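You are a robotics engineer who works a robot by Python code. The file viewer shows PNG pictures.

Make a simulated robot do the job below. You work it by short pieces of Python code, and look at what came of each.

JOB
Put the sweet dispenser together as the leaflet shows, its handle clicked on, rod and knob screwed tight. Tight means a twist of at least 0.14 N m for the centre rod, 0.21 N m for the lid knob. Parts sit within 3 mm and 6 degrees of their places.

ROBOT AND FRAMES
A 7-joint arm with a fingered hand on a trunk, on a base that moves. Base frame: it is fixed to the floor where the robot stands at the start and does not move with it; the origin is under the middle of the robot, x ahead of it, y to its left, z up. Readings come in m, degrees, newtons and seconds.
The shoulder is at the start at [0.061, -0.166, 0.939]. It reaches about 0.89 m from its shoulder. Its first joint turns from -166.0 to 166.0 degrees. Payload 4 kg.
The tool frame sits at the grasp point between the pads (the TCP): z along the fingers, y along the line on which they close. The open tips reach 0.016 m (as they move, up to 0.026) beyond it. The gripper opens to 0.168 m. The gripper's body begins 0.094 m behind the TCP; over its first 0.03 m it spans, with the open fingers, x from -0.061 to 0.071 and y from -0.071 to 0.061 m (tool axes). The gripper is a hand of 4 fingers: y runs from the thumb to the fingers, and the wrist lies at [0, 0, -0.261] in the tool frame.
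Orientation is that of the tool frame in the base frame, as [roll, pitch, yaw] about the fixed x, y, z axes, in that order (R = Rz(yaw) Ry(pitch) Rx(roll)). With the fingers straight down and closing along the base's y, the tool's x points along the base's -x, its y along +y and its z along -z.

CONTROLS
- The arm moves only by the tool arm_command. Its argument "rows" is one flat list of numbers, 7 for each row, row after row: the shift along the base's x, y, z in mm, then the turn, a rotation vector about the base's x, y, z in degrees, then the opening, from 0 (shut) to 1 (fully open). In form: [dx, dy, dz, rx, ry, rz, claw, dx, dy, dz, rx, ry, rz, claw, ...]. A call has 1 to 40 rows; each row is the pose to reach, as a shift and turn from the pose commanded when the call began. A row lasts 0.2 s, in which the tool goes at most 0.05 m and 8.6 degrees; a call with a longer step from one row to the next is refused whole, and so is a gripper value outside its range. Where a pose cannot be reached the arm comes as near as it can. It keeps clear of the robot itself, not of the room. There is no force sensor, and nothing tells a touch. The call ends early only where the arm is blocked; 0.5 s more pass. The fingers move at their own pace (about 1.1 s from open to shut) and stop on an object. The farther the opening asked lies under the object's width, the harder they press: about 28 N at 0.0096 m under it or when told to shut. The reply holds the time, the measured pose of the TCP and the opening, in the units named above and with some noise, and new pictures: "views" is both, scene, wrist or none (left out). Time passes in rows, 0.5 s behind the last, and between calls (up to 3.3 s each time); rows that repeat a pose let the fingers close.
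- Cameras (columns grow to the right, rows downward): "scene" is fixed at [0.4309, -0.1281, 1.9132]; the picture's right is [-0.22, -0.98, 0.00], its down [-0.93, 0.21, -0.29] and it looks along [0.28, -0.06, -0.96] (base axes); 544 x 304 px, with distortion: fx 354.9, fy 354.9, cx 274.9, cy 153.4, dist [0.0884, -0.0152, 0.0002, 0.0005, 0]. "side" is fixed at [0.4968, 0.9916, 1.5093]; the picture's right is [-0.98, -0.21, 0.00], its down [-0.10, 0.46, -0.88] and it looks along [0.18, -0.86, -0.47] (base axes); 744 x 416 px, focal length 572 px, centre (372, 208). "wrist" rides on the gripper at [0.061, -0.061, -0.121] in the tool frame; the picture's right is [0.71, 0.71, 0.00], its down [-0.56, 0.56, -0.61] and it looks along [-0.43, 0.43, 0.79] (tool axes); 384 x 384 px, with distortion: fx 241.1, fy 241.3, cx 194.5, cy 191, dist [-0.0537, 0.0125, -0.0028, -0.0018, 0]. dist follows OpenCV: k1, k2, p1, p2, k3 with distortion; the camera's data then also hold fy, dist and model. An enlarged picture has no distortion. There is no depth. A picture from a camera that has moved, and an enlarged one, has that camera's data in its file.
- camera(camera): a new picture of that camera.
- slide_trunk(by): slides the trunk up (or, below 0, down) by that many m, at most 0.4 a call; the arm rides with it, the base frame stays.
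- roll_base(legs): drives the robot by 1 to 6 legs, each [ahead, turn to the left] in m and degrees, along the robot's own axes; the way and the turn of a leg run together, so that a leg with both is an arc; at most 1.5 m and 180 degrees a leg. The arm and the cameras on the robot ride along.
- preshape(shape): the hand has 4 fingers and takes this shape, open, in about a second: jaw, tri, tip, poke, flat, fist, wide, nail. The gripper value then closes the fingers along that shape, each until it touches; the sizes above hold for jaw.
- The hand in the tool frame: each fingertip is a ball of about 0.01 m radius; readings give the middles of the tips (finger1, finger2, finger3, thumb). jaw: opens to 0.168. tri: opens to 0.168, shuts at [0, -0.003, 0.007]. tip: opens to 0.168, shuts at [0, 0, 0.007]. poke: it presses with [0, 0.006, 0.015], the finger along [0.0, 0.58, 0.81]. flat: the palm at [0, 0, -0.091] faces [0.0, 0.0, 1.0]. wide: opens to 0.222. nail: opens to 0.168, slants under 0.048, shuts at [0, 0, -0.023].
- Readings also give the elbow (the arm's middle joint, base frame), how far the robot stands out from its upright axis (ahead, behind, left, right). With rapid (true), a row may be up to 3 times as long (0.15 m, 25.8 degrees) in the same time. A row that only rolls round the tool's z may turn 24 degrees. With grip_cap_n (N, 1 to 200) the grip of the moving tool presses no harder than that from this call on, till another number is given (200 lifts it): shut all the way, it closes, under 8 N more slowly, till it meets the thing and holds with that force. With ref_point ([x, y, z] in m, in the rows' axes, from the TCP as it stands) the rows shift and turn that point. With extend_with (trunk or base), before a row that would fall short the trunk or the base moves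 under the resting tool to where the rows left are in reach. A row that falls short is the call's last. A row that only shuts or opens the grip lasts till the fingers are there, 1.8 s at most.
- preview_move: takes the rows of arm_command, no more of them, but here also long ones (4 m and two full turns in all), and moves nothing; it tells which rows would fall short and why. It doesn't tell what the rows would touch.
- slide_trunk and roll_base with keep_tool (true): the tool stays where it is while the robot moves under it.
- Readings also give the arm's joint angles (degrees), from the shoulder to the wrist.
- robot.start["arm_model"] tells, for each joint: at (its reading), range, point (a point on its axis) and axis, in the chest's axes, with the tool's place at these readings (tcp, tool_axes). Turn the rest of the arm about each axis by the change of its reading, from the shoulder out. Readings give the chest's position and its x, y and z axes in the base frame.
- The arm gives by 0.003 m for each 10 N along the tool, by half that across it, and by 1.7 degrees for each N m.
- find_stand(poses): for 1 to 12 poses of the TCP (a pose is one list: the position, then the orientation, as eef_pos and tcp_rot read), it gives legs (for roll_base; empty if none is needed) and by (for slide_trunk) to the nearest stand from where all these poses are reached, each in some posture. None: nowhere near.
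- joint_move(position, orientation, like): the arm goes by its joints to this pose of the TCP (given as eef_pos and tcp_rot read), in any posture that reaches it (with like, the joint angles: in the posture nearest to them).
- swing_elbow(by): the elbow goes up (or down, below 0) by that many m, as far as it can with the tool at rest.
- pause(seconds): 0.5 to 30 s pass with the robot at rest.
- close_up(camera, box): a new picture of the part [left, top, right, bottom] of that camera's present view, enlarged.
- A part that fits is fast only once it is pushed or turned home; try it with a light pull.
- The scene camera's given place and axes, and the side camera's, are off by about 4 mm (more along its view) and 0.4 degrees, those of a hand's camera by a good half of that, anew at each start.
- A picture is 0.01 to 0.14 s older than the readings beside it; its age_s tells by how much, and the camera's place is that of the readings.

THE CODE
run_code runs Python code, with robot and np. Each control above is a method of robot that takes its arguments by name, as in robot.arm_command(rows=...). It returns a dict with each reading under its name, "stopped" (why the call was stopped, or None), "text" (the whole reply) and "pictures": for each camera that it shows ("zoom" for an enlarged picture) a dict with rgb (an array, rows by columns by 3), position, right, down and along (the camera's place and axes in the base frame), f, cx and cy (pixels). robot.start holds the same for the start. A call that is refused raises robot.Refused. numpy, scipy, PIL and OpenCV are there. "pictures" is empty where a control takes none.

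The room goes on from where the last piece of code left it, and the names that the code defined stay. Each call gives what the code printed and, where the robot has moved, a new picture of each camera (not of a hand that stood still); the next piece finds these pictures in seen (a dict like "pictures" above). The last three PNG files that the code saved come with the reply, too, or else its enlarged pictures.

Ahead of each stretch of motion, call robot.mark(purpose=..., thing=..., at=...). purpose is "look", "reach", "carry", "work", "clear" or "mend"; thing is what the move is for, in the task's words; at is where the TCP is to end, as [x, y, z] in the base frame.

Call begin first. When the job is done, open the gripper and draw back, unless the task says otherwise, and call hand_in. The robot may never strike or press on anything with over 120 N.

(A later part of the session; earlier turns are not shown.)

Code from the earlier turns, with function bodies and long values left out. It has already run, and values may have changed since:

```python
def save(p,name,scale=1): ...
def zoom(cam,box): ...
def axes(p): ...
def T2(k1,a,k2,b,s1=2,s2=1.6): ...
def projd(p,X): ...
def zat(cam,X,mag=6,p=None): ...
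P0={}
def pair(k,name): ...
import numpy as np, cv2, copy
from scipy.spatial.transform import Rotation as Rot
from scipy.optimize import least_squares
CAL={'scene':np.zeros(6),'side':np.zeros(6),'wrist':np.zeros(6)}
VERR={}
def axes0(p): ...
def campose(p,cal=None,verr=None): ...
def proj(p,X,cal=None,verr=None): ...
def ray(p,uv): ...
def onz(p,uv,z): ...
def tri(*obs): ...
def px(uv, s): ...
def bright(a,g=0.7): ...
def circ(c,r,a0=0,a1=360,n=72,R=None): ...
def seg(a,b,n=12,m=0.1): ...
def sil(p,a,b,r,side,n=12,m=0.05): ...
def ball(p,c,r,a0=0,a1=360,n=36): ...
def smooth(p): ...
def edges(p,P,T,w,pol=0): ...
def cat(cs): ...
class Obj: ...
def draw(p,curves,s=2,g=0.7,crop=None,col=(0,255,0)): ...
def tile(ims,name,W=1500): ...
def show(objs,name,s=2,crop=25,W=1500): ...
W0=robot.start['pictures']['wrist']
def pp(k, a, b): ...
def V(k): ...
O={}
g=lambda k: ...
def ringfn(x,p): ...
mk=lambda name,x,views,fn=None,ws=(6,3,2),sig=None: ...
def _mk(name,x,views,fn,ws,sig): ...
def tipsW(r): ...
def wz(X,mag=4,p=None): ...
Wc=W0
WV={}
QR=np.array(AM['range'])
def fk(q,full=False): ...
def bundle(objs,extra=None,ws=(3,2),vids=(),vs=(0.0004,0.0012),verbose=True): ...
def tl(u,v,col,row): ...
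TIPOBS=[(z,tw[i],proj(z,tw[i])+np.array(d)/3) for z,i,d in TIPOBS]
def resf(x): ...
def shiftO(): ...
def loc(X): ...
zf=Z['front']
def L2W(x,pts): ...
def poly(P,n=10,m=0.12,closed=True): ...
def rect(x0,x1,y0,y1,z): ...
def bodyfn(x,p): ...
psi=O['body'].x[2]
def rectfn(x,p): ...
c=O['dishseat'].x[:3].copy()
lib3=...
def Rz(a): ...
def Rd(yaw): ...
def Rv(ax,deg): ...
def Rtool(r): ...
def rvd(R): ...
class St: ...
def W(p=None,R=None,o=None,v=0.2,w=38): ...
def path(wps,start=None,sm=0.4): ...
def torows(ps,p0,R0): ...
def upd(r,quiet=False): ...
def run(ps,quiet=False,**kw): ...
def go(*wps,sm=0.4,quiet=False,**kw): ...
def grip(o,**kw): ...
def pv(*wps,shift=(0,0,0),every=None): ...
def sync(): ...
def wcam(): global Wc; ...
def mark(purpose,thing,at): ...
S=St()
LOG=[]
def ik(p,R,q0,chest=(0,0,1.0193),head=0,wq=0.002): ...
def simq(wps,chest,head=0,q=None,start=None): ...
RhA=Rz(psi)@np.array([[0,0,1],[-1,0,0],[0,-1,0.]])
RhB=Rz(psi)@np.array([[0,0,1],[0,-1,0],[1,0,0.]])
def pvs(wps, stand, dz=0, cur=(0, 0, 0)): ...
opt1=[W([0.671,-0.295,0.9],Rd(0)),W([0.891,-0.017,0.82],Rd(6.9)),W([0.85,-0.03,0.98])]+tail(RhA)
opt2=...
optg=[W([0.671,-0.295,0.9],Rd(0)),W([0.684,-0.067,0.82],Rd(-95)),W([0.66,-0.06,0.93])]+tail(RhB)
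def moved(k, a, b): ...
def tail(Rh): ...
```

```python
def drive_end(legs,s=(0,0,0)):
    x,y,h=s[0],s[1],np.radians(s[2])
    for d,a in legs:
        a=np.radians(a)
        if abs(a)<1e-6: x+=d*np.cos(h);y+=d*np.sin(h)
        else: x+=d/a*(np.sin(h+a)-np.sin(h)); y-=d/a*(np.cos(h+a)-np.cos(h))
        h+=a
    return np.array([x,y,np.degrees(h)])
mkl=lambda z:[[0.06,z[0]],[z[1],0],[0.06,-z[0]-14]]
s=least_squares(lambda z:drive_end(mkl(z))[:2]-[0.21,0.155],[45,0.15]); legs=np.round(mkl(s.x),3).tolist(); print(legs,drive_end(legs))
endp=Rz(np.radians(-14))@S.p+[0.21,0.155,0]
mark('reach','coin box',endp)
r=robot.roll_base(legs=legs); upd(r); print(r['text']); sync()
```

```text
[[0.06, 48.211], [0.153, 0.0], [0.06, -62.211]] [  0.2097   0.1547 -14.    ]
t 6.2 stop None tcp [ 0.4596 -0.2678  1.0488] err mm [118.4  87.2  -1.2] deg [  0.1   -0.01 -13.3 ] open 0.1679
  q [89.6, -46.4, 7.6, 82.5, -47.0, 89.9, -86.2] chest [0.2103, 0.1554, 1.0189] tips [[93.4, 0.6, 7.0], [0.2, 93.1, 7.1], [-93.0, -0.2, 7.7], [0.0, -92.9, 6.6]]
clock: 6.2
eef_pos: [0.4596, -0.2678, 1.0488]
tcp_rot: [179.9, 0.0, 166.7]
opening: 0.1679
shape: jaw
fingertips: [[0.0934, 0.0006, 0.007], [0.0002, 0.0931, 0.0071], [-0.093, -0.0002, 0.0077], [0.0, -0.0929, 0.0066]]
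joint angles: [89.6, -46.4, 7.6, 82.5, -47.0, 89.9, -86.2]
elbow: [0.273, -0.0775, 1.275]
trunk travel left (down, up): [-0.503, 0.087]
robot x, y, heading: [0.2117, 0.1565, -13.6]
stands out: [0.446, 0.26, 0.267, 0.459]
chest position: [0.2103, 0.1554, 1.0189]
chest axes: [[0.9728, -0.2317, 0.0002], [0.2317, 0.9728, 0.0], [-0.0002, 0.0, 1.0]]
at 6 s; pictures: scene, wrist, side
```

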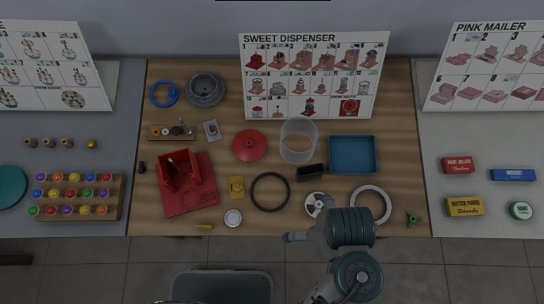

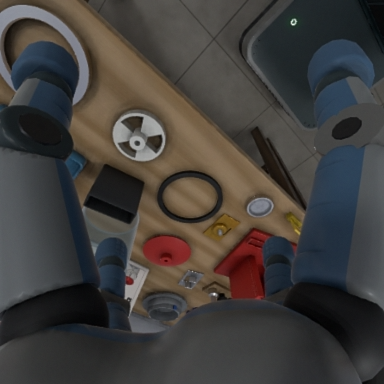

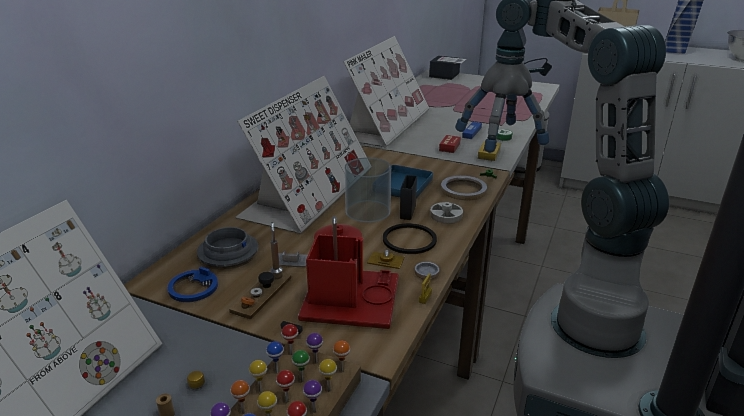

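```python
def center(o):
    return cat(o.fn(o.x,Wc))[0].mean(0)
def addw(keys,name='a.png',ws=(5,3,2),s=1.3):
    wcam(); ims=[]
    for k in keys:
        o=O[k]; P=cat(o.fn(o.x,Wc))[0]; uv=proj(Wc,P); ext=(uv.max(0)-uv.min(0)).max()
        z=wz(P.mean(0),float(np.clip(384/(ext*1.35+10),1.5,6))); WV[(S.n,k)]=z; o.views.append(z); ims.append(draw(z,o.fn(o.x,z),s))
    tile(ims,name,1520)
addw(['wheelhub','dish','gasket','gold','lidhub','box'])
print(Wc['position'],Wc['right'],Wc['down'],Wc['along'])
print(S.mR.T@(np.array(Wc['position'])-S.mp), axes0(Wc)@S.mR)
print(Rtool(robot.start).T@(np.array(W0['position'])-robot.start['eef_pos']), axes0(W0)@Rtool(robot.start))
```

```text
[ 0.388  -0.314   1.1713] [-0.5246  0.8513  0.0012] [0.6713 0.4128 0.6155] [ 0.5235  0.3238 -0.7881]
[ 0.0591 -0.0612 -0.1226] [[ 0.7064  0.7078  0.    ]
 [-0.5584  0.5573 -0.6146]
 [-0.435   0.4341  0.7889]]
[ 0.0598 -0.0605 -0.121 ] [[ 0.707   0.7073  0.0015]
 [-0.5572  0.5582 -0.6148]
 [-0.4356  0.4338  0.7887]]
at 6 s; pictures: a.png
```

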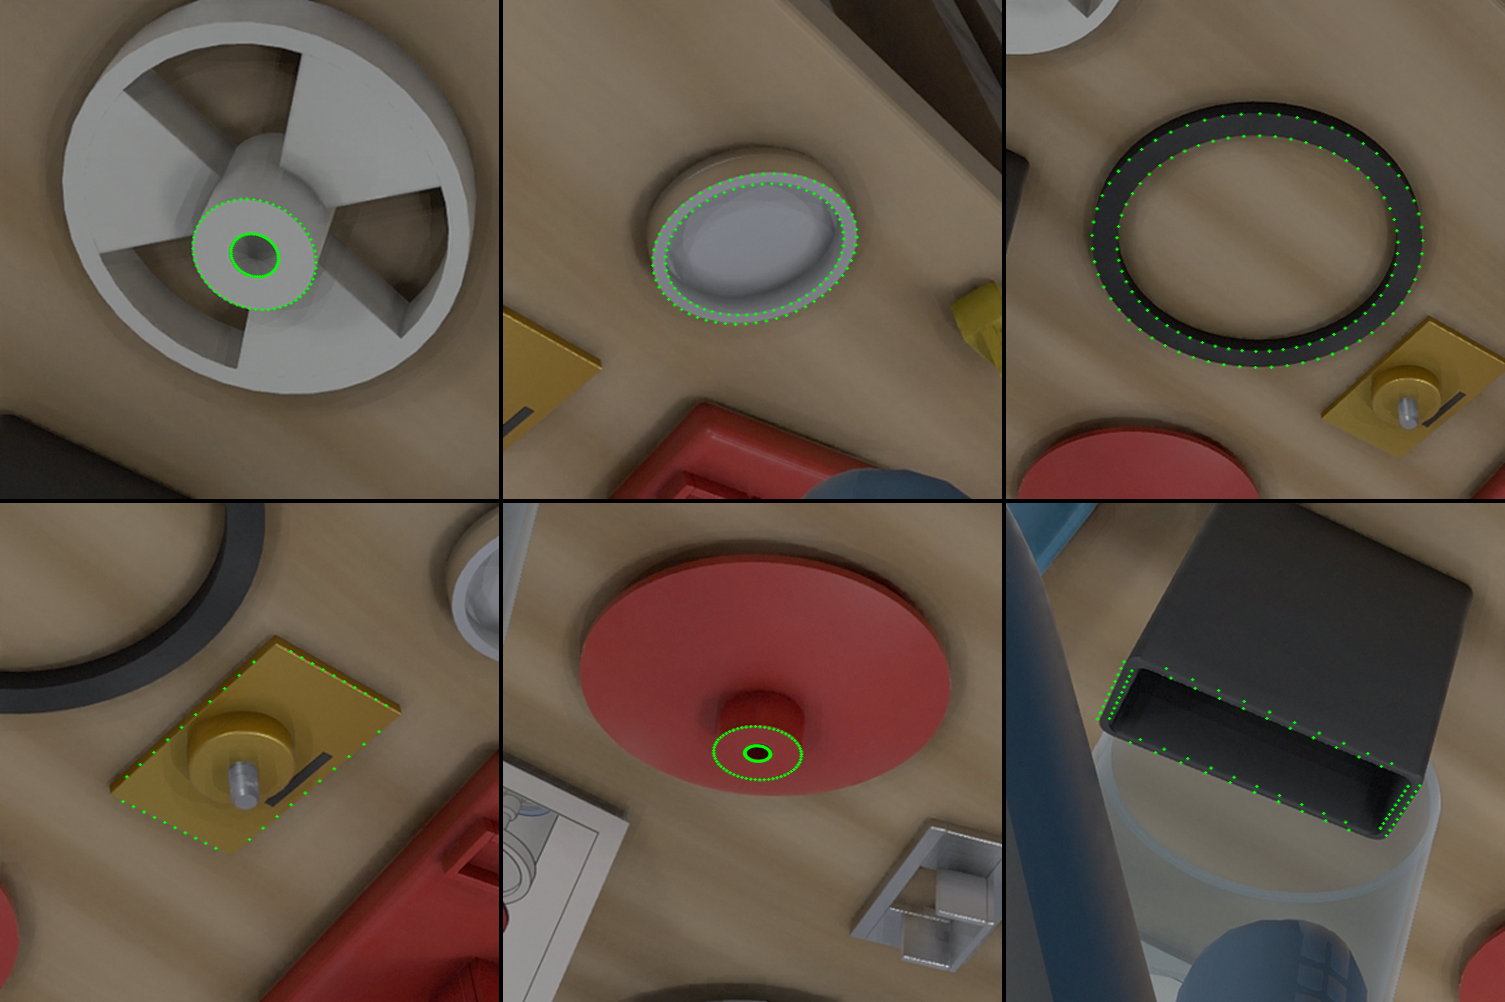

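```python
HE=[]
def hecollect(r):
    p=wcam(); HE.append((Rtool(r).T@(np.array(p['position'])-r['eef_pos']),axes0(p)@Rtool(r)))
HE.append((Rtool(robot.start).T@(np.array(W0['position'])-robot.start['eef_pos']),axes0(W0)@Rtool(robot.start)))
hecollect(S.r)
bx=O['box'].x
mark('reach','coin box',[bx[0],bx[1],0.889])
r=robot.preshape(shape='tip'); upd(r); hecollect(r)
print(Wc['position'])
S.p=np.array(Wc['position'])-S.mR@np.array([0.0598,-0.0606,-0.1215]); S.R=Rd(-13.35)
r=go(W([bx[0],bx[1],0.965],Rd(np.degrees(bx[2])),0.100)); hecollect(r)
print([h[0] for h in HE])
```

```text
t 7.1 stop None tcp [ 0.4618 -0.2671  1.0496] err mm [2.2 0.7 0.8] deg [0.  0.  0.1] open 0.1679
  q [89.6, -46.4, 7.6, 82.4, -47.0, 90.0, -86.2] chest [0.2104, 0.1554, 1.0189] tips [[121.1, -0.3, -9.3], [0.2, 93.1, 7.1], [-121.4, -0.1, -9.5], [0.0, -92.9, 6.6]]
[ 0.3898 -0.3139  1.1711]
t 9.2 stop None tcp [ 0.6689 -0.2948  0.9641] err mm [-2.  -0.3 -0.9] deg [ 0.    0.1  -0.09] open 0.1012
  q [70.7, -42.5, 41.9, 48.3, -43.8, 90.0, -86.5] chest [0.2104, 0.1554, 1.0189] tips [[124.7, 0.1, -12.8], [-0.9, 59.5, 7.1], [-123.6, 0.3, -12.9], [0.1, -58.4, 6.9]]
[array([ 0.0598, -0.0605, -0.121 ]), array([ 0.0591, -0.0612, -0.1226]), array([ 0.0594, -0.0618, -0.1216]), array([ 0.0574, -0.0612, -0.1222])]
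at 9 s; pictures: scene, wrist, side
```

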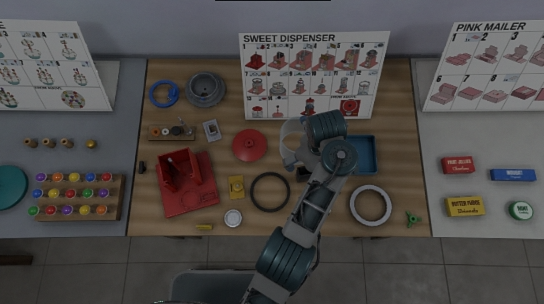

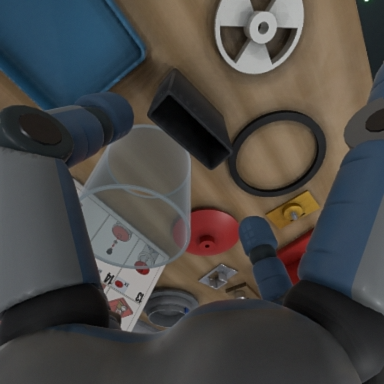

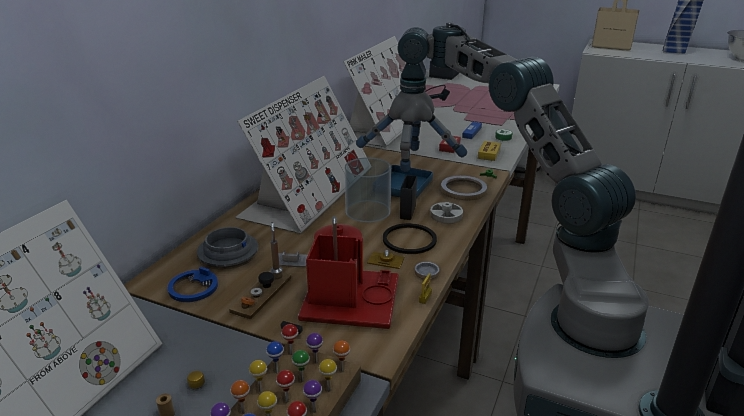

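```python
addw(['wheelhub','gasket','gold','lidhub','box','chute'])
O['chute'].sig=None; O['chute'].views.append(P0['chute']['side']) if False else None
import time; t0=time.time()
CO=[O[k] for k in ('wheelhub','dish','gasket','gold','lidhub','box','chute','ring','green','wwash','body','signseat')]
def tipextra(cal,ve): return np.concatenate([(proj(p,X,cal,ve)-uv)/5*0.5 for p,X,uv in TIPOBS])
bundle(CO,extra=tipextra,vids=[0,1,3],ws=(5,3,2),vs=(0.0003,0.0005)); print(time.time()-t0)
```

```text
scene [ 3.37 -0.73 -3.54] [ 0.344 -0.041 -0.218]
side [ 1.38 -1.11  2.25] [-0.113 -0.032 -0.21 ]
wrist [ 1.33 -3.55  0.47] [ 0.135 -0.021  0.453]
0 [-0.06 -0.18 -0.02] [ 0.035  0.024 -0.002]
1 [ 0.13 -0.31  0.22] [-0.016 -0.045  0.012]
3 [-0.01  0.34 -0.19] [-0.015  0.02   0.003]
wheelhub [ 0.5731 -0.3003  0.8331  0.012   0.0047] ['scene 0.13px 119/120', 'side 0.16px 113/120', 'wrist 0.07px 118/120', 'wrist 0.15px 118/120', 'wrist 1.08px 12/120']
dish [ 0.5897 -0.0346  0.8121  0.0261  0.0228] ['scene 0.08px 120/120', 'side 0.05px 117/120', 'wrist 0.09px 117/120', 'wrist 0.10px 120/120']
gasket [ 0.6469 -0.163   0.809   0.0638  0.0543] ['scene 0.14px 93/120', 'side 0.09px 119/120', 'wrist 0.07px 118/120', 'wrist 0.09px 117/120', 'wrist 1.07px 29/120']
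gold [ 0.6845 -0.0619 -0.0863  0.8046  0.0368  0.0228] ['scene 0.12px 40/40', 'side 0.16px 36/40', 'wrist 0.33px 40/40', 'wrist 0.35px 18/40']
lidhub [ 0.8128 -0.1287  0.834   0.013   0.0037] ['scene 0.07px 119/120', 'side 0.09px 86/120', 'wrist 0.12px 106/120', 'wrist 0.16px 95/120', 'wrist 0.94px 13/120']
box [ 0.6714 -0.2942 -0.0194  0.8883  0.0146  0.0397  0.0122  0.0371] ['scene 0.18px 79/80', 'side 0.23px 68/80', 'wrist 0.13px 61/80', 'wrist 0.33px 58/80']
chute [ 0.8903 -0.0172  0.1206  0.8065  0.0367  0.0229] ['scene 0.12px 40/40', 'wrist 0.19px 22/40']
ring [ 0.54   -0.458   0.8151  0.0629  0.0508] ['scene 0.18px 110/120', 'side 0.08px 117/120']
green [ 0.4736 -0.5702  0.8145  0.011   0.0046] ['scene 0.09px 120/120', 'side 0.14px 116/120']
wwash [0.912  0.1307 0.8218 0.011  0.0043] ['scene 0.09px 116/120', 'side 0.09px 120/120']
body [0.757  0.0902 0.0748 0.9186 0.0465 0.0465 0.0035 0.004 ] ['scene 0.12px 123/124', 'side 0.32px 96/124']
signseat [0.6718 0.0255 0.0735 0.8207 0.0108 0.0237 0.0078 0.0208] ['scene 0.13px 70/80', 'side 0.20px 79/80']
44.3182897567749
at 9 s; pictures: a.png
```

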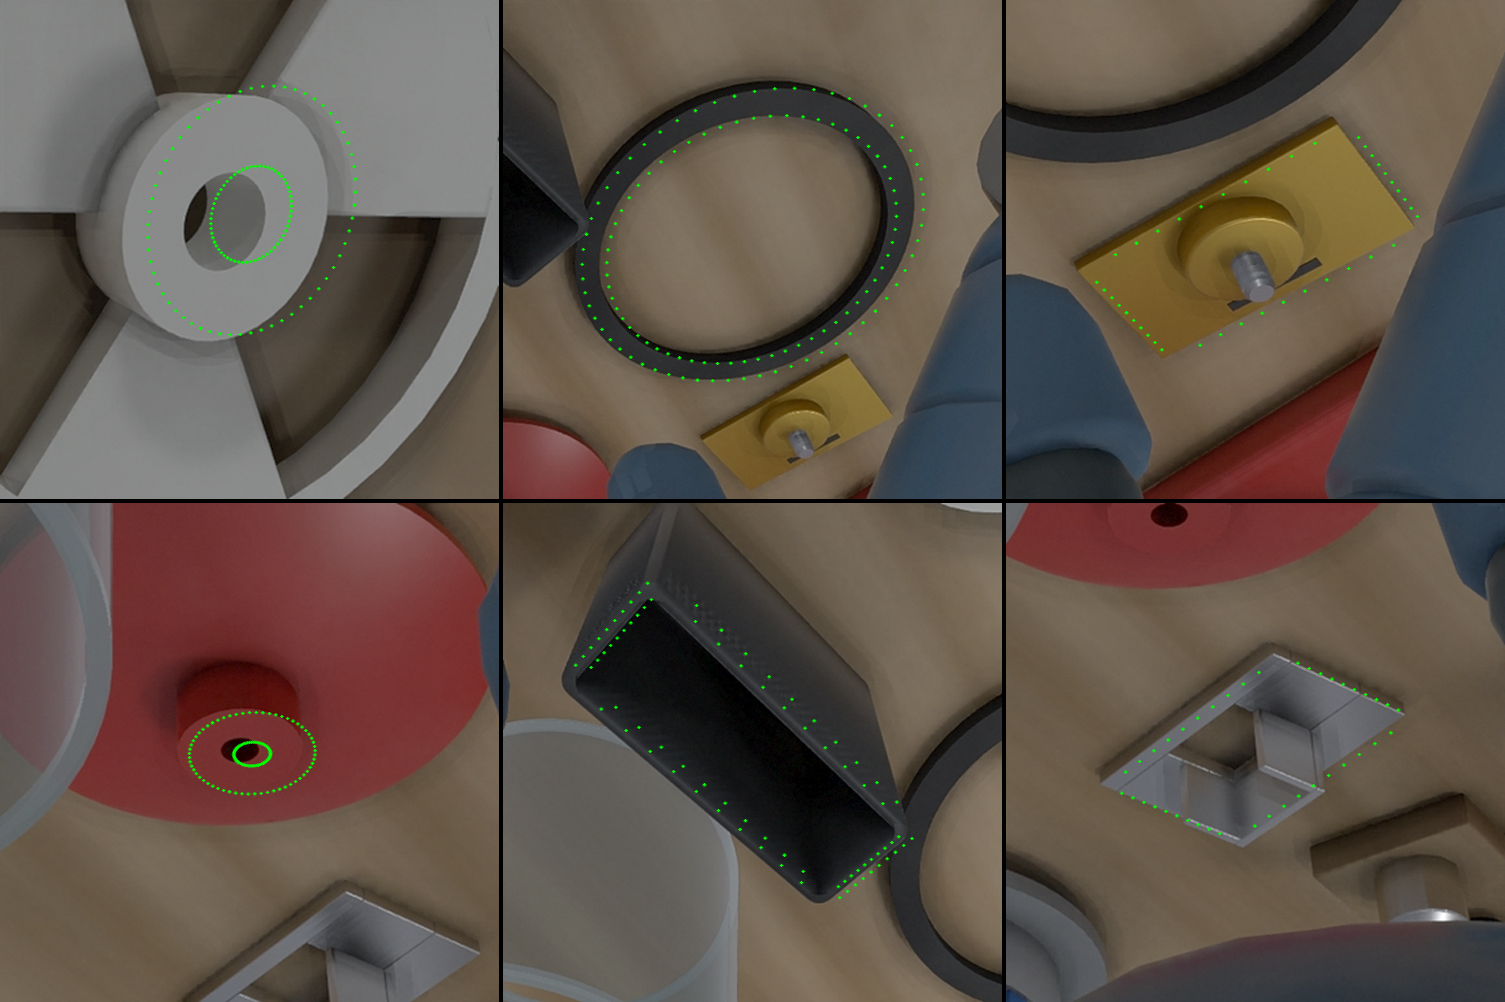

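```python
lib4=r'''
def viewfit(vid,objs,ws=(25,12,6,3,2),sig=(0.003,0.003),skip=()):
    pairs=[(o,p) for o in objs for p in o.views if p.get('vid')==vid and p['cam']=='wrist' and o.name not in skip]
    VERR.setdefault(vid,np.zeros(6))
    for w in ws:
        D=[]
        for o,p in pairs:
            P,T=cat(o.fn(o.x,p)); D.append((p,P)+edges(p,P,T,w))
        def f(x): return np.concatenate([((proj(p,P,None,{vid:x})-uv)*n).sum(1)*wt for p,P,uv,n,wt in D]+[x/np.repeat(sig,3)*max(0.5,w/3)])
        VERR[vid]=least_squares(f,VERR[vid],loss='cauchy',f_scale=max(0.5,w/3),x_scale=1e-3).x
    d=f(VERR[vid])[:-6]; print('view',vid,(VERR[vid][:3]*1000).round(2),np.degrees(VERR[vid][3:]).round(3),'world',(axes0(pairs[0][1]).T@VERR[vid][:3]*1000).round(2),'inl',(abs(d)<0.8).mean().round(2))
def bundle(objs,extra=None,ws=(2,),vids=(),vs=(0.0004,0.0012),verbose=True,its=4):
    cams=['scene','side','wrist']; vids=list(vids); off={c:6*i for i,c in enumerate(cams)}; k=18
    for v in vids: off[v]=k; k+=6; VERR.setdefault(v,np.zeros(6))
    oo=[]
    for o in objs: oo.append(k); k+=len(o.x)
    sg=np.r_[[.003,.003,.006,.005,.005,.005]*2,[.0015,.0015,.003,.003,.003,.003],np.tile(np.repeat(vs,3),len(vids))]; e=1e-6; ns=len(sg)
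    for w in ws:
        for o in objs: o.measure(w)
        for it in range(its):
            H=np.zeros((k,k));g=np.zeros(k)
            x=np.concatenate([CAL[c] for c in cams]+[VERR[v] for v in vids]); H[range(ns),range(ns)]+=1/sg**2; g[:ns]+=x/sg**2
            for o,a in zip(objs,oo):
                m=len(o.x); H[range(a,a+m),range(a,a+m)]+=1/0.05**2
                for p,(uv,n,wt) in zip(o.views,o.E):
                    P=cat(o.fn(o.x,p))[0]; F=lambda P,cal=None:((proj(p,P,cal)-uv)*n).sum(1)
                    d=F(P); J=[];ix=[]
                    for j in range(m):
                        x2=o.x.copy();x2[j]+=e; J.append((F(cat(o.fn(x2,p))[0])-d)/e); ix.append(a+j)
                    for j in range(6):
                        c2=dict(CAL);c2[p['cam']]=CAL[p['cam']].copy();c2[p['cam']][j]+=e; jj=(F(P,c2)-d)/e; J.append(jj); ix.append(off[p['cam']]+j)
                        if p['cam']=='wrist' and p.get('vid') in vids: J.append(jj); ix.append(off[p['vid']]+j)
                    J=np.array(J).T; ww=wt**2/(1+(d/0.5)**2)/1.5**2
                    H[np.ix_(ix,ix)]+=J.T@(J*ww[:,None]); g[ix]+=J.T@(d*ww)
            if extra:
                d=extra(CAL); J=[]
                for c in cams:
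                    for j in range(6):
                        c2=dict(CAL);c2[c]=CAL[c].copy();c2[c][j]+=e; J.append((extra(c2)-d)/e)
                J=np.array(J).T; H[:18,:18]+=J.T@J; g[:18]+=J.T@d
            dx=-np.linalg.solve(H,g)
            for c in cams: CAL[c]=CAL[c]+dx[off[c]:off[c]+6]
            for v in vids: VERR[v]=VERR[v]+dx[off[v]:off[v]+6]
            for o,a in zip(objs,oo): o.x=o.x+dx[a:a+len(o.x)]
    for c in cams: print(c,np.round(CAL[c][:3]*1000,2),np.round(np.degrees(CAL[c][3:]),3))
    for v in vids: print(v,np.round(VERR[v][:3]*1000,2),np.round(np.degrees(VERR[v][3:]),3))
    if verbose:
        for o in objs: o.measure(2); o.rep()
'''
exec(lib4)
O['chute'].x=np.array([0.8910,-0.0171,0.1207,0.8046,0.0368,0.0228])
VERR[3]=np.array([0.0025,0,0,0,0,0])*-1
for s0 in (-1,1):
    VERR[3]=np.array([0.0025*s0,0,0,0,0,0]); viewfit(3,CO,ws=(8,5,3,2))
```

```text
view 3 [ 1.17 -0.83 -0.56] [-0.084  0.087  0.011] world [-1.54  0.15 -0.06] inl 0.88
view 3 [ 1.54 -1.46 -0.43] [-0.183  0.042 -0.014] world [-2.09  0.13 -0.55] inl 0.92
at 9 s; pictures: none, as the robot has not moved
```

```python
print([ (k,np.array(z['position']),z['age_s']) for k,z in WV.items() if k[1] in('wheelhub','box')])
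print(seen['wrist']['position'] if 'wrist' in seen else None)
p=wcam(); print(p['position'],p['along'],p['right'])
for l in LOG:
    d=l[4]; pf,Rf=fk(d['joint angles']); Rc=np.array(d['chest axes']).T
    print(l[0],d['eef_pos'],(Rc@pf+d['chest position']).round(4),l[1],rvd(Rc@Rf@Rtool(d).T).round(2))
def tipextra(cal): return np.concatenate([(proj(p,X,cal)-uv)/5 for p,X,uv in TIPOBS])
bundle(CO,extra=tipextra,vids=[0,1,3],ws=(3,2),vs=(0.0005,0.0005))
```

```text
[((0, 'wheelhub'), array([ 0.2814, -0.4158,  1.1713]), 0.048), ((1, 'wheelhub'), array([ 0.388 , -0.314 ,  1.1713]), 0.03), ((1, 'box'), array([ 0.388 , -0.314 ,  1.1713]), 0.03), ((3, 'wheelhub'), array([ 0.6104, -0.3548,  1.0864]), 0.042), ((3, 'box'), array([ 0.6104, -0.3548,  1.0864]), 0.042)]
[ 0.6104 -0.3548  1.0864]
[ 0.6104 -0.3548  1.0864] [ 0.4419  0.4255 -0.7898] [-0.6913  0.7225  0.0024]
1 [0.4596, -0.2678, 1.0488] [ 0.4606 -0.2677  1.0489] [ 0.3412 -0.355   1.05  ] [-0.04 -0.03 -0.1 ]
2 [0.4618, -0.2671, 1.0496] [ 0.4611 -0.2677  1.0493] [ 0.4596 -0.2678  1.0488] [-0.1   0.02 -0.12]
3 [0.6689, -0.2948, 0.9641] [ 0.6699 -0.2941  0.9643] [ 0.6709 -0.2945  0.965 ] [ 0.13  0.05 -0.03]
scene [ 2.8  -1.79 -7.12] [ 0.357 -0.068 -0.233]
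side [ 0.06 -0.21 -3.74] [-0.111 -0.058 -0.206]
wrist [ 1.75 -3.66  0.4 ] [ 0.074 -0.049  0.4  ]
0 [-0.3  -0.49 -0.  ] [0.043 0.015 0.004]
1 [-0.05 -0.05  0.22] [-0.007 -0.04   0.02 ]
3 [ 0.55  0.13 -0.21] [-0.034  0.023 -0.013]
wheelhub [ 0.5741 -0.3     0.8322  0.012   0.0047] ['scene 0.14px 119/120', 'side 0.18px 113/120', 'wrist 0.13px 118/120', 'wrist 0.21px 118/120', 'wrist 0.14px 119/120']
dish [ 0.5908 -0.0332  0.811   0.0263  0.0229] ['scene 0.07px 120/120', 'side 0.06px 116/120', 'wrist 0.12px 116/120', 'wrist 0.10px 120/120']
gasket [ 0.6483 -0.1621  0.808   0.0641  0.0546] ['scene 0.13px 94/120', 'side 0.09px 119/120', 'wrist 0.08px 119/120', 'wrist 0.08px 118/120', 'wrist 0.09px 116/120']
gold [ 0.6861 -0.0605 -0.0861  0.8036  0.0369  0.0229] ['scene 0.16px 40/40', 'side 0.21px 36/40', 'wrist 0.16px 40/40', 'wrist 0.14px 40/40']
lidhub [ 0.8149 -0.1276  0.8331  0.0131  0.0038] ['scene 0.06px 119/120', 'side 0.08px 82/120', 'wrist 0.16px 106/120', 'wrist 0.11px 95/120', 'wrist 0.14px 100/120']
box [ 0.673  -0.2938 -0.019   0.8876  0.0146  0.0399  0.0122  0.037 ] ['scene 0.25px 68/80', 'side 0.22px 77/80', 'wrist 0.36px 64/80', 'wrist 0.47px 50/80']
chute [ 0.8936 -0.0154  0.1212  0.8035  0.0371  0.023 ] ['scene 0.05px 40/40', 'wrist 0.11px 36/40']
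ring [ 0.541  -0.4584  0.814   0.0632  0.051 ] ['scene 0.18px 110/120', 'side 0.08px 117/120']
green [ 0.4744 -0.5711  0.8135  0.011   0.0046] ['scene 0.08px 120/120', 'side 0.13px 116/120']
wwash [0.9145 0.1329 0.8209 0.0111 0.0043] ['scene 0.09px 116/120', 'side 0.09px 120/120']
body [0.7588 0.0922 0.075  0.9181 0.0467 0.0467 0.0035 0.004 ] ['scene 0.12px 123/124', 'side 0.28px 95/124']
signseat [0.6732 0.0272 0.0738 0.8197 0.0108 0.0238 0.0078 0.0209] ['scene 0.12px 70/80', 'side 0.20px 79/80']
at 9 s; pictures: none, as the robot has not moved
```

```python
# hand-eye as given (tool frame)
HE_R=Rot.from_matrix(np.array([h[1] for h in HE])).mean().as_matrix(); HE_t=np.array([0.0603,-0.0607,-0.1214])
print(HE_R)
def toolview(z):  # the same hand-camera picture, in the tool frame
    t=dict(rgb=z['rgb'],f=z['f'],cx=z['cx'],cy=z['cy'],cam='wrist',position=HE_t,_R=HE_R)
    if z.get('dist') is not None: t['dist']=z['dist'];t['fy']=z['fy']
    return t
def wzt(Xt,mag):
    z=wz(Xt,mag,dict(toolview(Wc),vid=None)); z['vid']=Wc['vid']; return z
tips=np.array(S.r['fingertips']); ims=[]
for i in (1,3):
    z=wzt(tips[i],3.5); t=toolview(z); ims.append(draw(t,[ball(t,tips[i],0.01),tips[i]],1.5))
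t=toolview(W0); tp0=np.array(robot.start['fingertips']); ims.append(draw(t,[ball(t,x,0.01) for x in tp0],1.5))
tile(ims,'a.png',1800)
tw=tipsW(S.r); ims=[]
z=zat('side',tw[1]+[0,0,0.02],4); ims.append(draw(z,[ball(z,x,0.01) for x in tw],1.6)); tile(ims,'b.png')
```

```text
[[ 0.7064  0.7078  0.0002]
 [-0.5583  0.5574 -0.6144]
 [-0.435   0.4339  0.789 ]]
at 9 s; pictures: a.png, b.png
```

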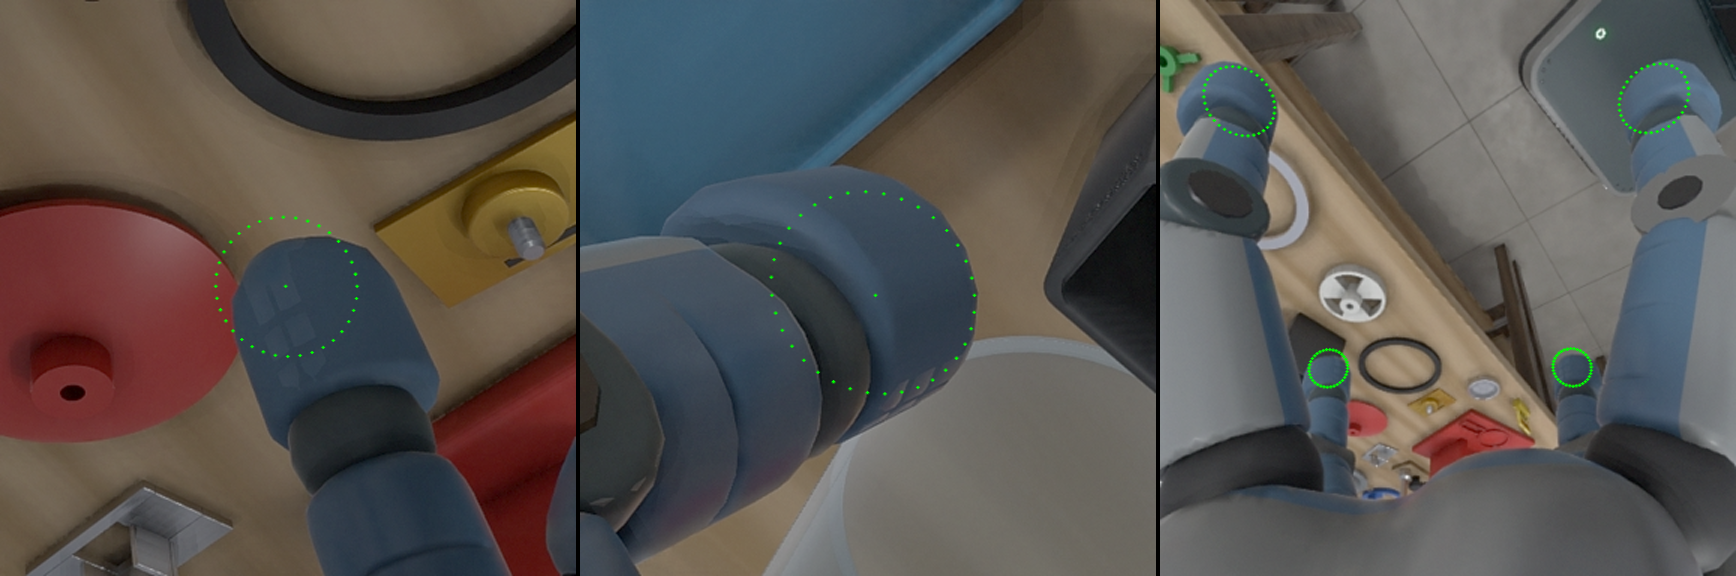

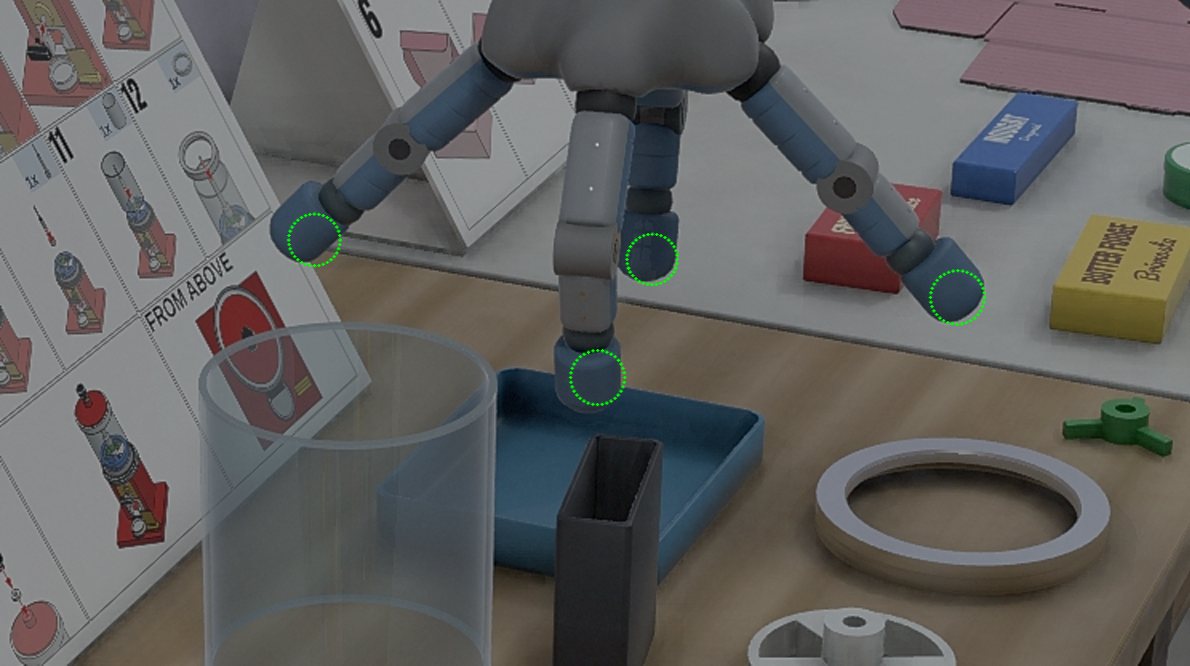

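```python
mark('reach','coin box',[S.p[0],-0.2940,0.8905])
r=go(W([S.p[0]+0.0003,-0.2942,0.8905],None,0.092,v=0.12)); hecollect(r)
r=grip(0.070,grip_cap_n=15); hecollect(r)
z=zat('side',[0.672,-0.29,0.90],5); tw=tipsW(S.r); tile([draw(z,[ball(z,x,0.01) for x in tw],1.6)],'a.png')
z=wzt([0,0,0.007],1.6); z1=z; tile([draw(z,O['box'].fn(O['box'].x,z),2.2)],'b.png')
```

```text
t 10.7 stop None tcp [ 0.6706 -0.2935  0.89  ] err mm [-0.6  0.7 -0.5] deg [-0.1   0.1  -0.09] open 0.092
  q [86.1, -60.4, 60.8, 29.2, -51.9, 90.1, -75.9] chest [0.2104, 0.1554, 1.0189] tips [[124.5, -0.9, -12.0], [-0.1, 54.6, 7.0], [-123.8, -0.8, -11.5], [0.3, -56.0, 6.9]]
t 12.2 stop None tcp [ 0.6705 -0.2937  0.8897] err mm [-0.7  0.5 -0.8] deg [ 0.1   0.1  -0.09] open 0.0751
  q [86.1, -60.4, 60.9, 29.2, -51.9, 90.0, -76.0] chest [0.2104, 0.1554, 1.0189] tips [[111.8, -0.8, -4.3], [0.5, 47.1, 6.3], [-111.8, 1.1, -4.0], [0.4, -46.1, 6.9]]
at 12 s; pictures: scene, wrist, side, a.png, b.png
```

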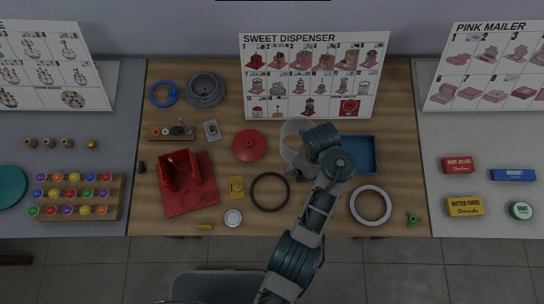

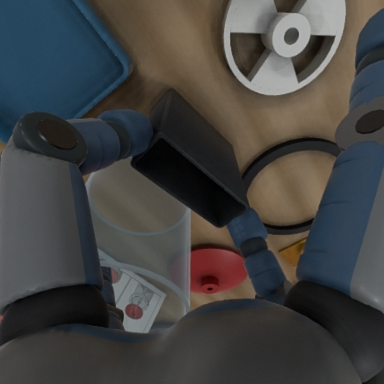

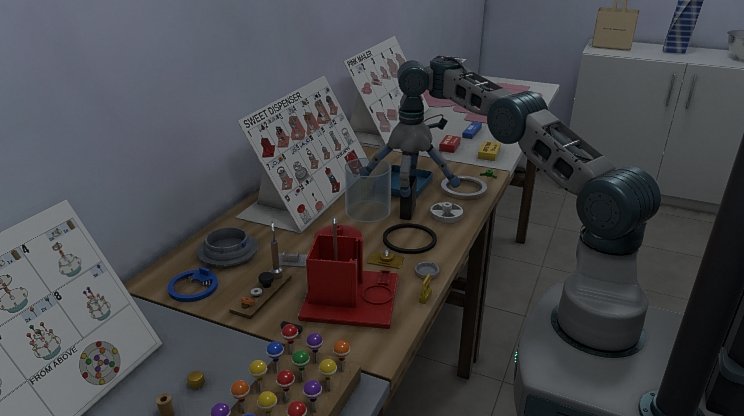

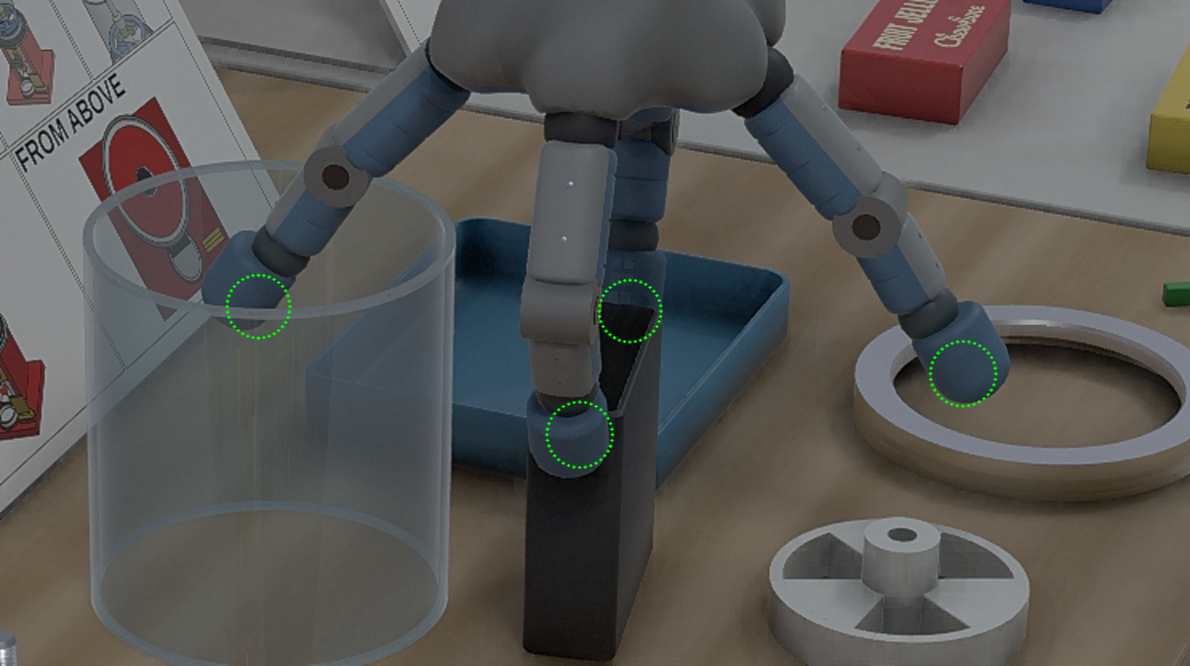

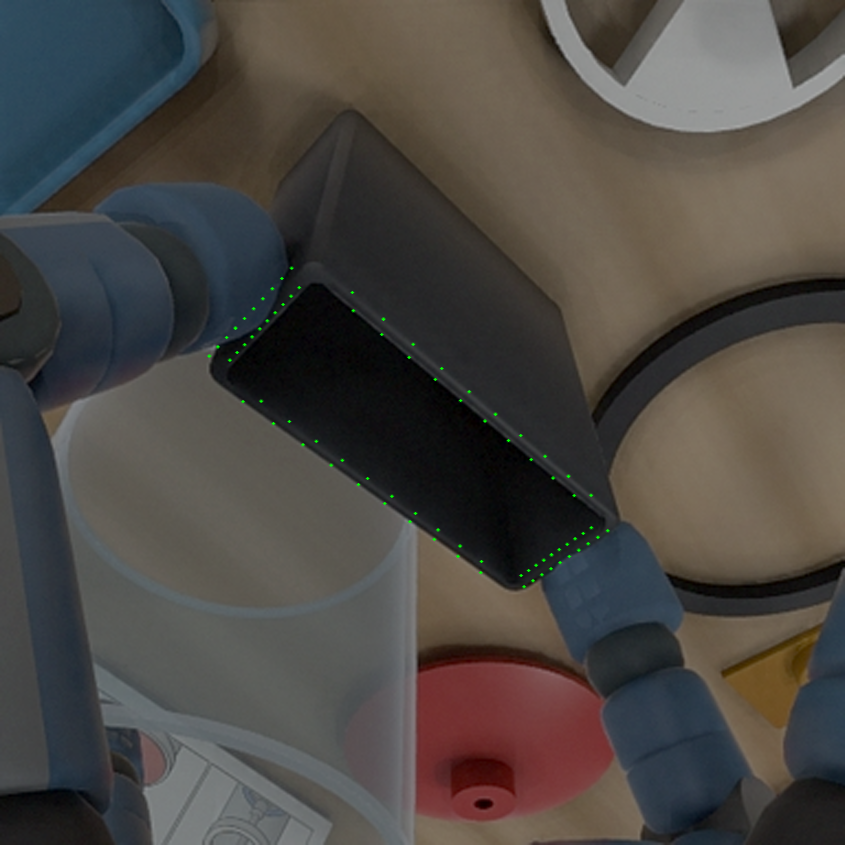

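```python
addw(['wheelhub','lidhub'],'c.png'); viewfit(S.n,CO,ws=(20,10,5,3,2))
def BL(x,y,z): return np.array([O['body'].x[0],O['body'].x[1],0])+Rz(O['body'].x[2])@np.array([x,y,0])*1e-3+[0,0,z]
def loc(X): return (Rz(O['body'].x[2]).T@(np.asarray(X)-[O['body'].x[0],O['body'].x[1],0]))*1000
PS=np.degrees(O['body'].x[2])
off=O['box'].x[:3]*[1,1,0]-S.p*[1,1,0]; print(off)
tg=BL(26,0,1.018)-[off[0],0.0005,0]
wps=[W(S.p+[0,0,0.075],v=0.15),W(tg+[-0.02,-0.12,0.065],Rd(PS)),W(tg+[0.001,0,0.070]),W(tg,v=0.1)]
print(pv(*wps))
mark('carry','coin box',BL(26,0,0.936))
r=go(*wps); hecollect(r)
z=zat('side',BL(10,0,0.95),6); tile([draw(z,O['body'].fn(O['body'].x,z),1.8)],'a.png')
z=wz(BL(20,0,0.93),2.2); tile([draw(z,O['body'].fn(O['body'].x,z),2.2)],'b.png')
```

```text
view 5 [0.54 0.72 0.57] [-0.066  0.05  -0.014] world [ 0.29  1.02 -0.01] inl 1.0
[ 0.0018  0.0004 -0.    ]
every row is in reach
t 16.5 stop None tcp [0.7822 0.0945 1.0181] err mm [-0.7  0.8  0.1] deg [-0.1  -0.01 -0.1 ] open 0.0751
  q [1.1, -13.5, 6.0, 90.9, 0.5, 83.1, -95.6] chest [0.2105, 0.1556, 1.0194] tips [[97.6, 0.3, 5.3], [0.5, 47.1, 6.3], [-96.8, 0.3, 5.0], [0.4, -46.1, 6.9]]
at 16 s; pictures: scene, wrist, side, c.png, a.png, b.png
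```

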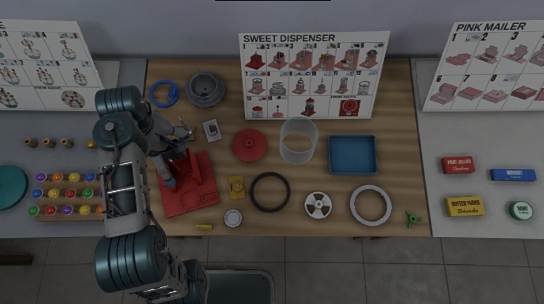

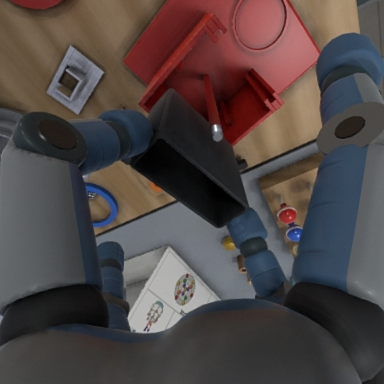

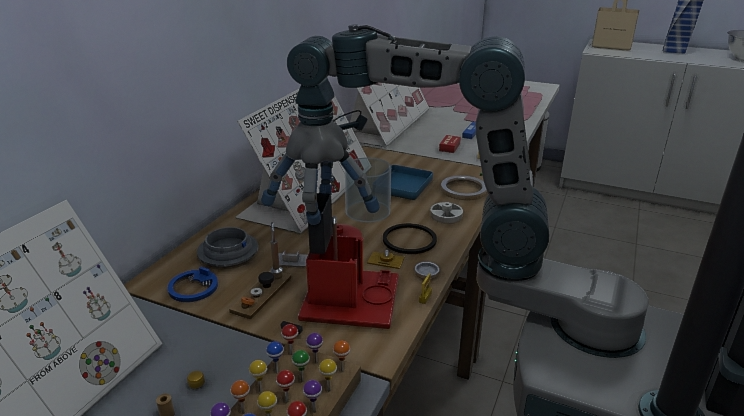

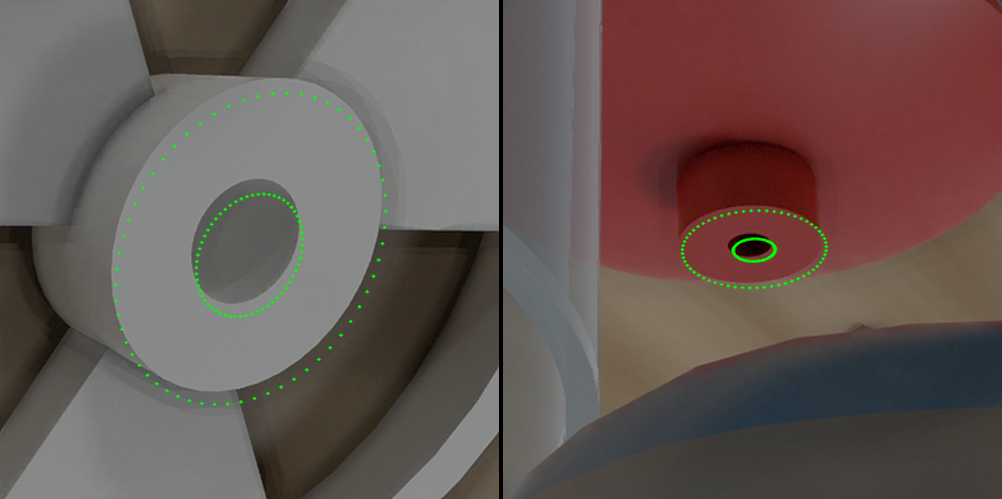

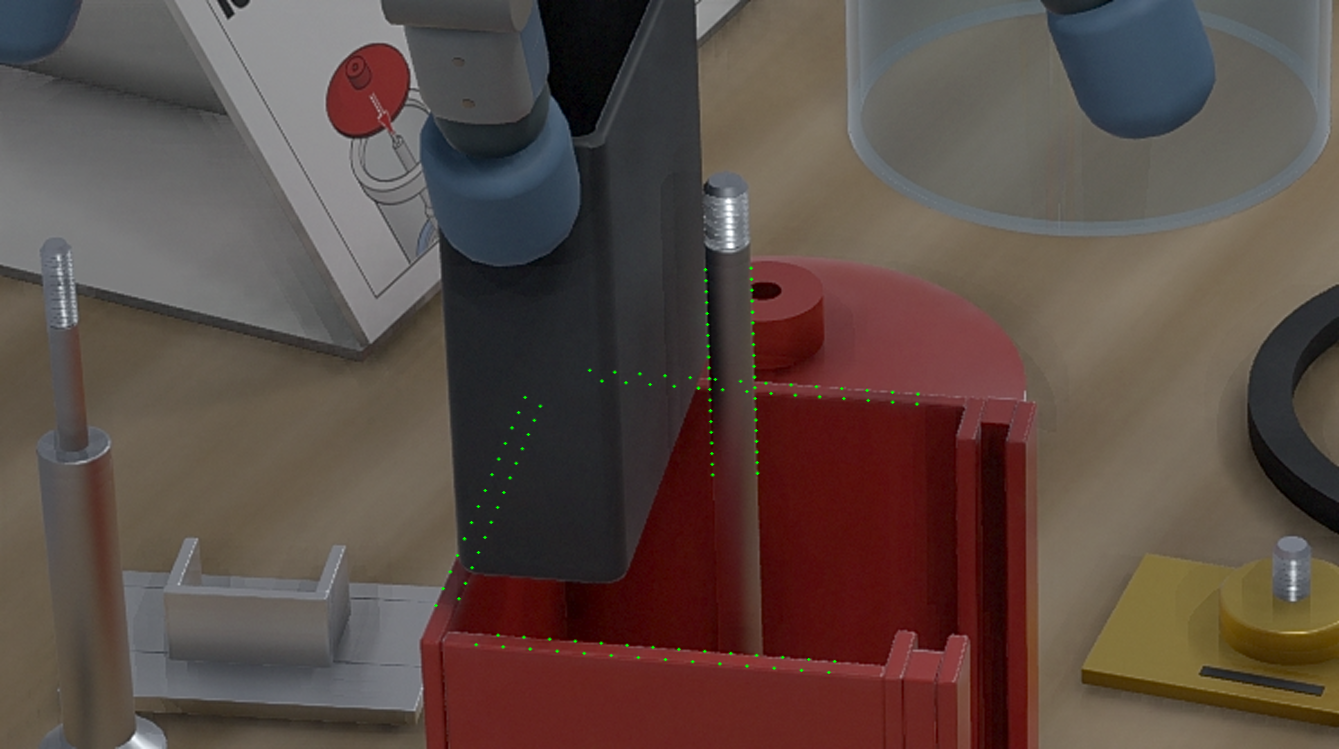

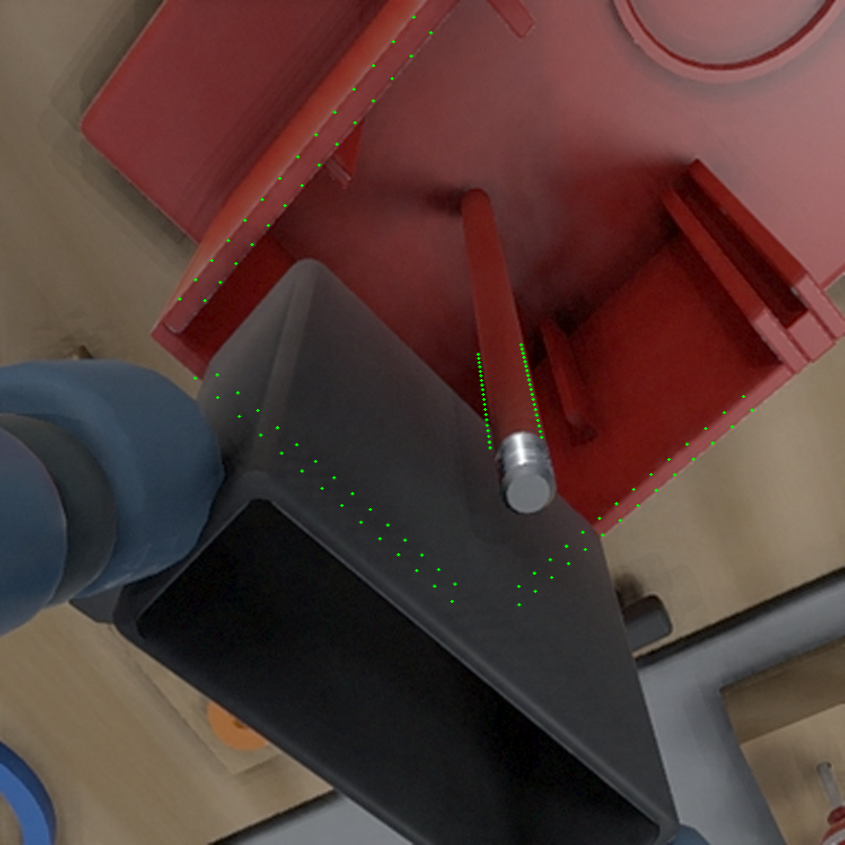

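```python
zs_=zat('side',BL(10,0,0.95),6); zw_=wz(BL(20,0,0.93),2.2)
zb_=wz(BL(-10,0,0.93),3); O['body'].views.append(zb_)
for k in ('chute','dishseat','signseat'):
    P=cat(O[k].fn(O[k].x,Wc))[0]; uv=proj(Wc,P); print(k,uv.min(0),uv.max(0))
z=wz(center(O['chute']),4); O['chute'].views.append(z)
z=wz(center(O['dishseat']),4); O['dishseat'].views.append(z); CO.append(O['dishseat'])
viewfit(S.n,CO,ws=(8,5,3,2))
def rigid(curvefn):
    def fn(x,p):
        R=Rot.from_rotvec(x[3:6]).as_matrix()@fn.R0
        return [(x[:3]+P@R.T,T@R.T) for P,T in curvefn(p,x)]
    fn.R0=np.eye(3); return fn
def boxc(p,x):
    a,b,h=0.0147,0.0398,0.0868; cs=[]
    if p['cam']=='side': cs+=[seg([-a,b,0],[a,b,0]),seg([-a,b,0],[-a,-b,0]),seg([a,b-.002,0],[a,b-.002,0.06]),seg([-a,-b+.002,0.02],[-a,-b+.002,h]),seg([-.0122,.037,h],[-.0122,-.02,h])]
    else: cs+=poly(np.array(rect(-.0122,.0122,-.0371,.0371,h)))+[seg([-a,b,0],[-a,-b,0]),seg([-a,-b,0],[a,-b,0]),seg([-a,b-.002,0],[-a,b-.002,h])]
    return cs
f=rigid(boxc); f.R0=Rz(O['body'].x[2])
ob=Obj('heldbox',np.r_[BL(26,0,0.9285),0,0,0],f,[zs_,zw_]); ob.fit((8,5,3,2)); ob.rep(); print(loc(ob.x[:3]),np.degrees(ob.x[3:]))
show([ob],'a.png',1.6)
for uv in ((341,187),(348,178),(573,444),(597,433)):
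    print([loc(onz(zw_,px(uv,2.2),z)).round(1) for z in (0.88,0.885)])
print(loc(onz(zw_,px((553,319),2.2),0.8145)),loc(onz(zw_,px((541,326),2.2),0.8145)))
```

```text
chute [48.0092 47.596 ] [ 99.4441 111.2927]
dishseat [231.654  -18.9849] [288.4851  49.0408]
signseat [207.4563 -67.7677] [251.7229  -6.6892]
view 6 [-0.83  1.15 -0.36] [0.22  0.085 0.02 ] world [ 1.08 -0.02  0.99] inl 0.86
heldbox [0.7849 0.0967 0.9296 0.005  0.0017 0.0055] ['side 0.29px 52/60', 'wrist 0.54px 35/76']
[ 26.3401   2.5123 929.5708] [0.2849 0.1    0.3154]
[array([  9.2, -34.6, 880. ]), array([  8.3, -35.1, 885. ])]
[array([  7. , -34.7, 880. ]), array([  6.1, -35.2, 885. ])]
[array([ 12.,  42., 880.]), array([ 11.,  40., 885.])]
[array([  6.2,  43.9, 880. ]), array([  5.4,  41.9, 885. ])]
[  4.9244  36.432  814.5   ] [  8.5324  35.4871 814.5   ]
at 16 s; pictures: a.png
```

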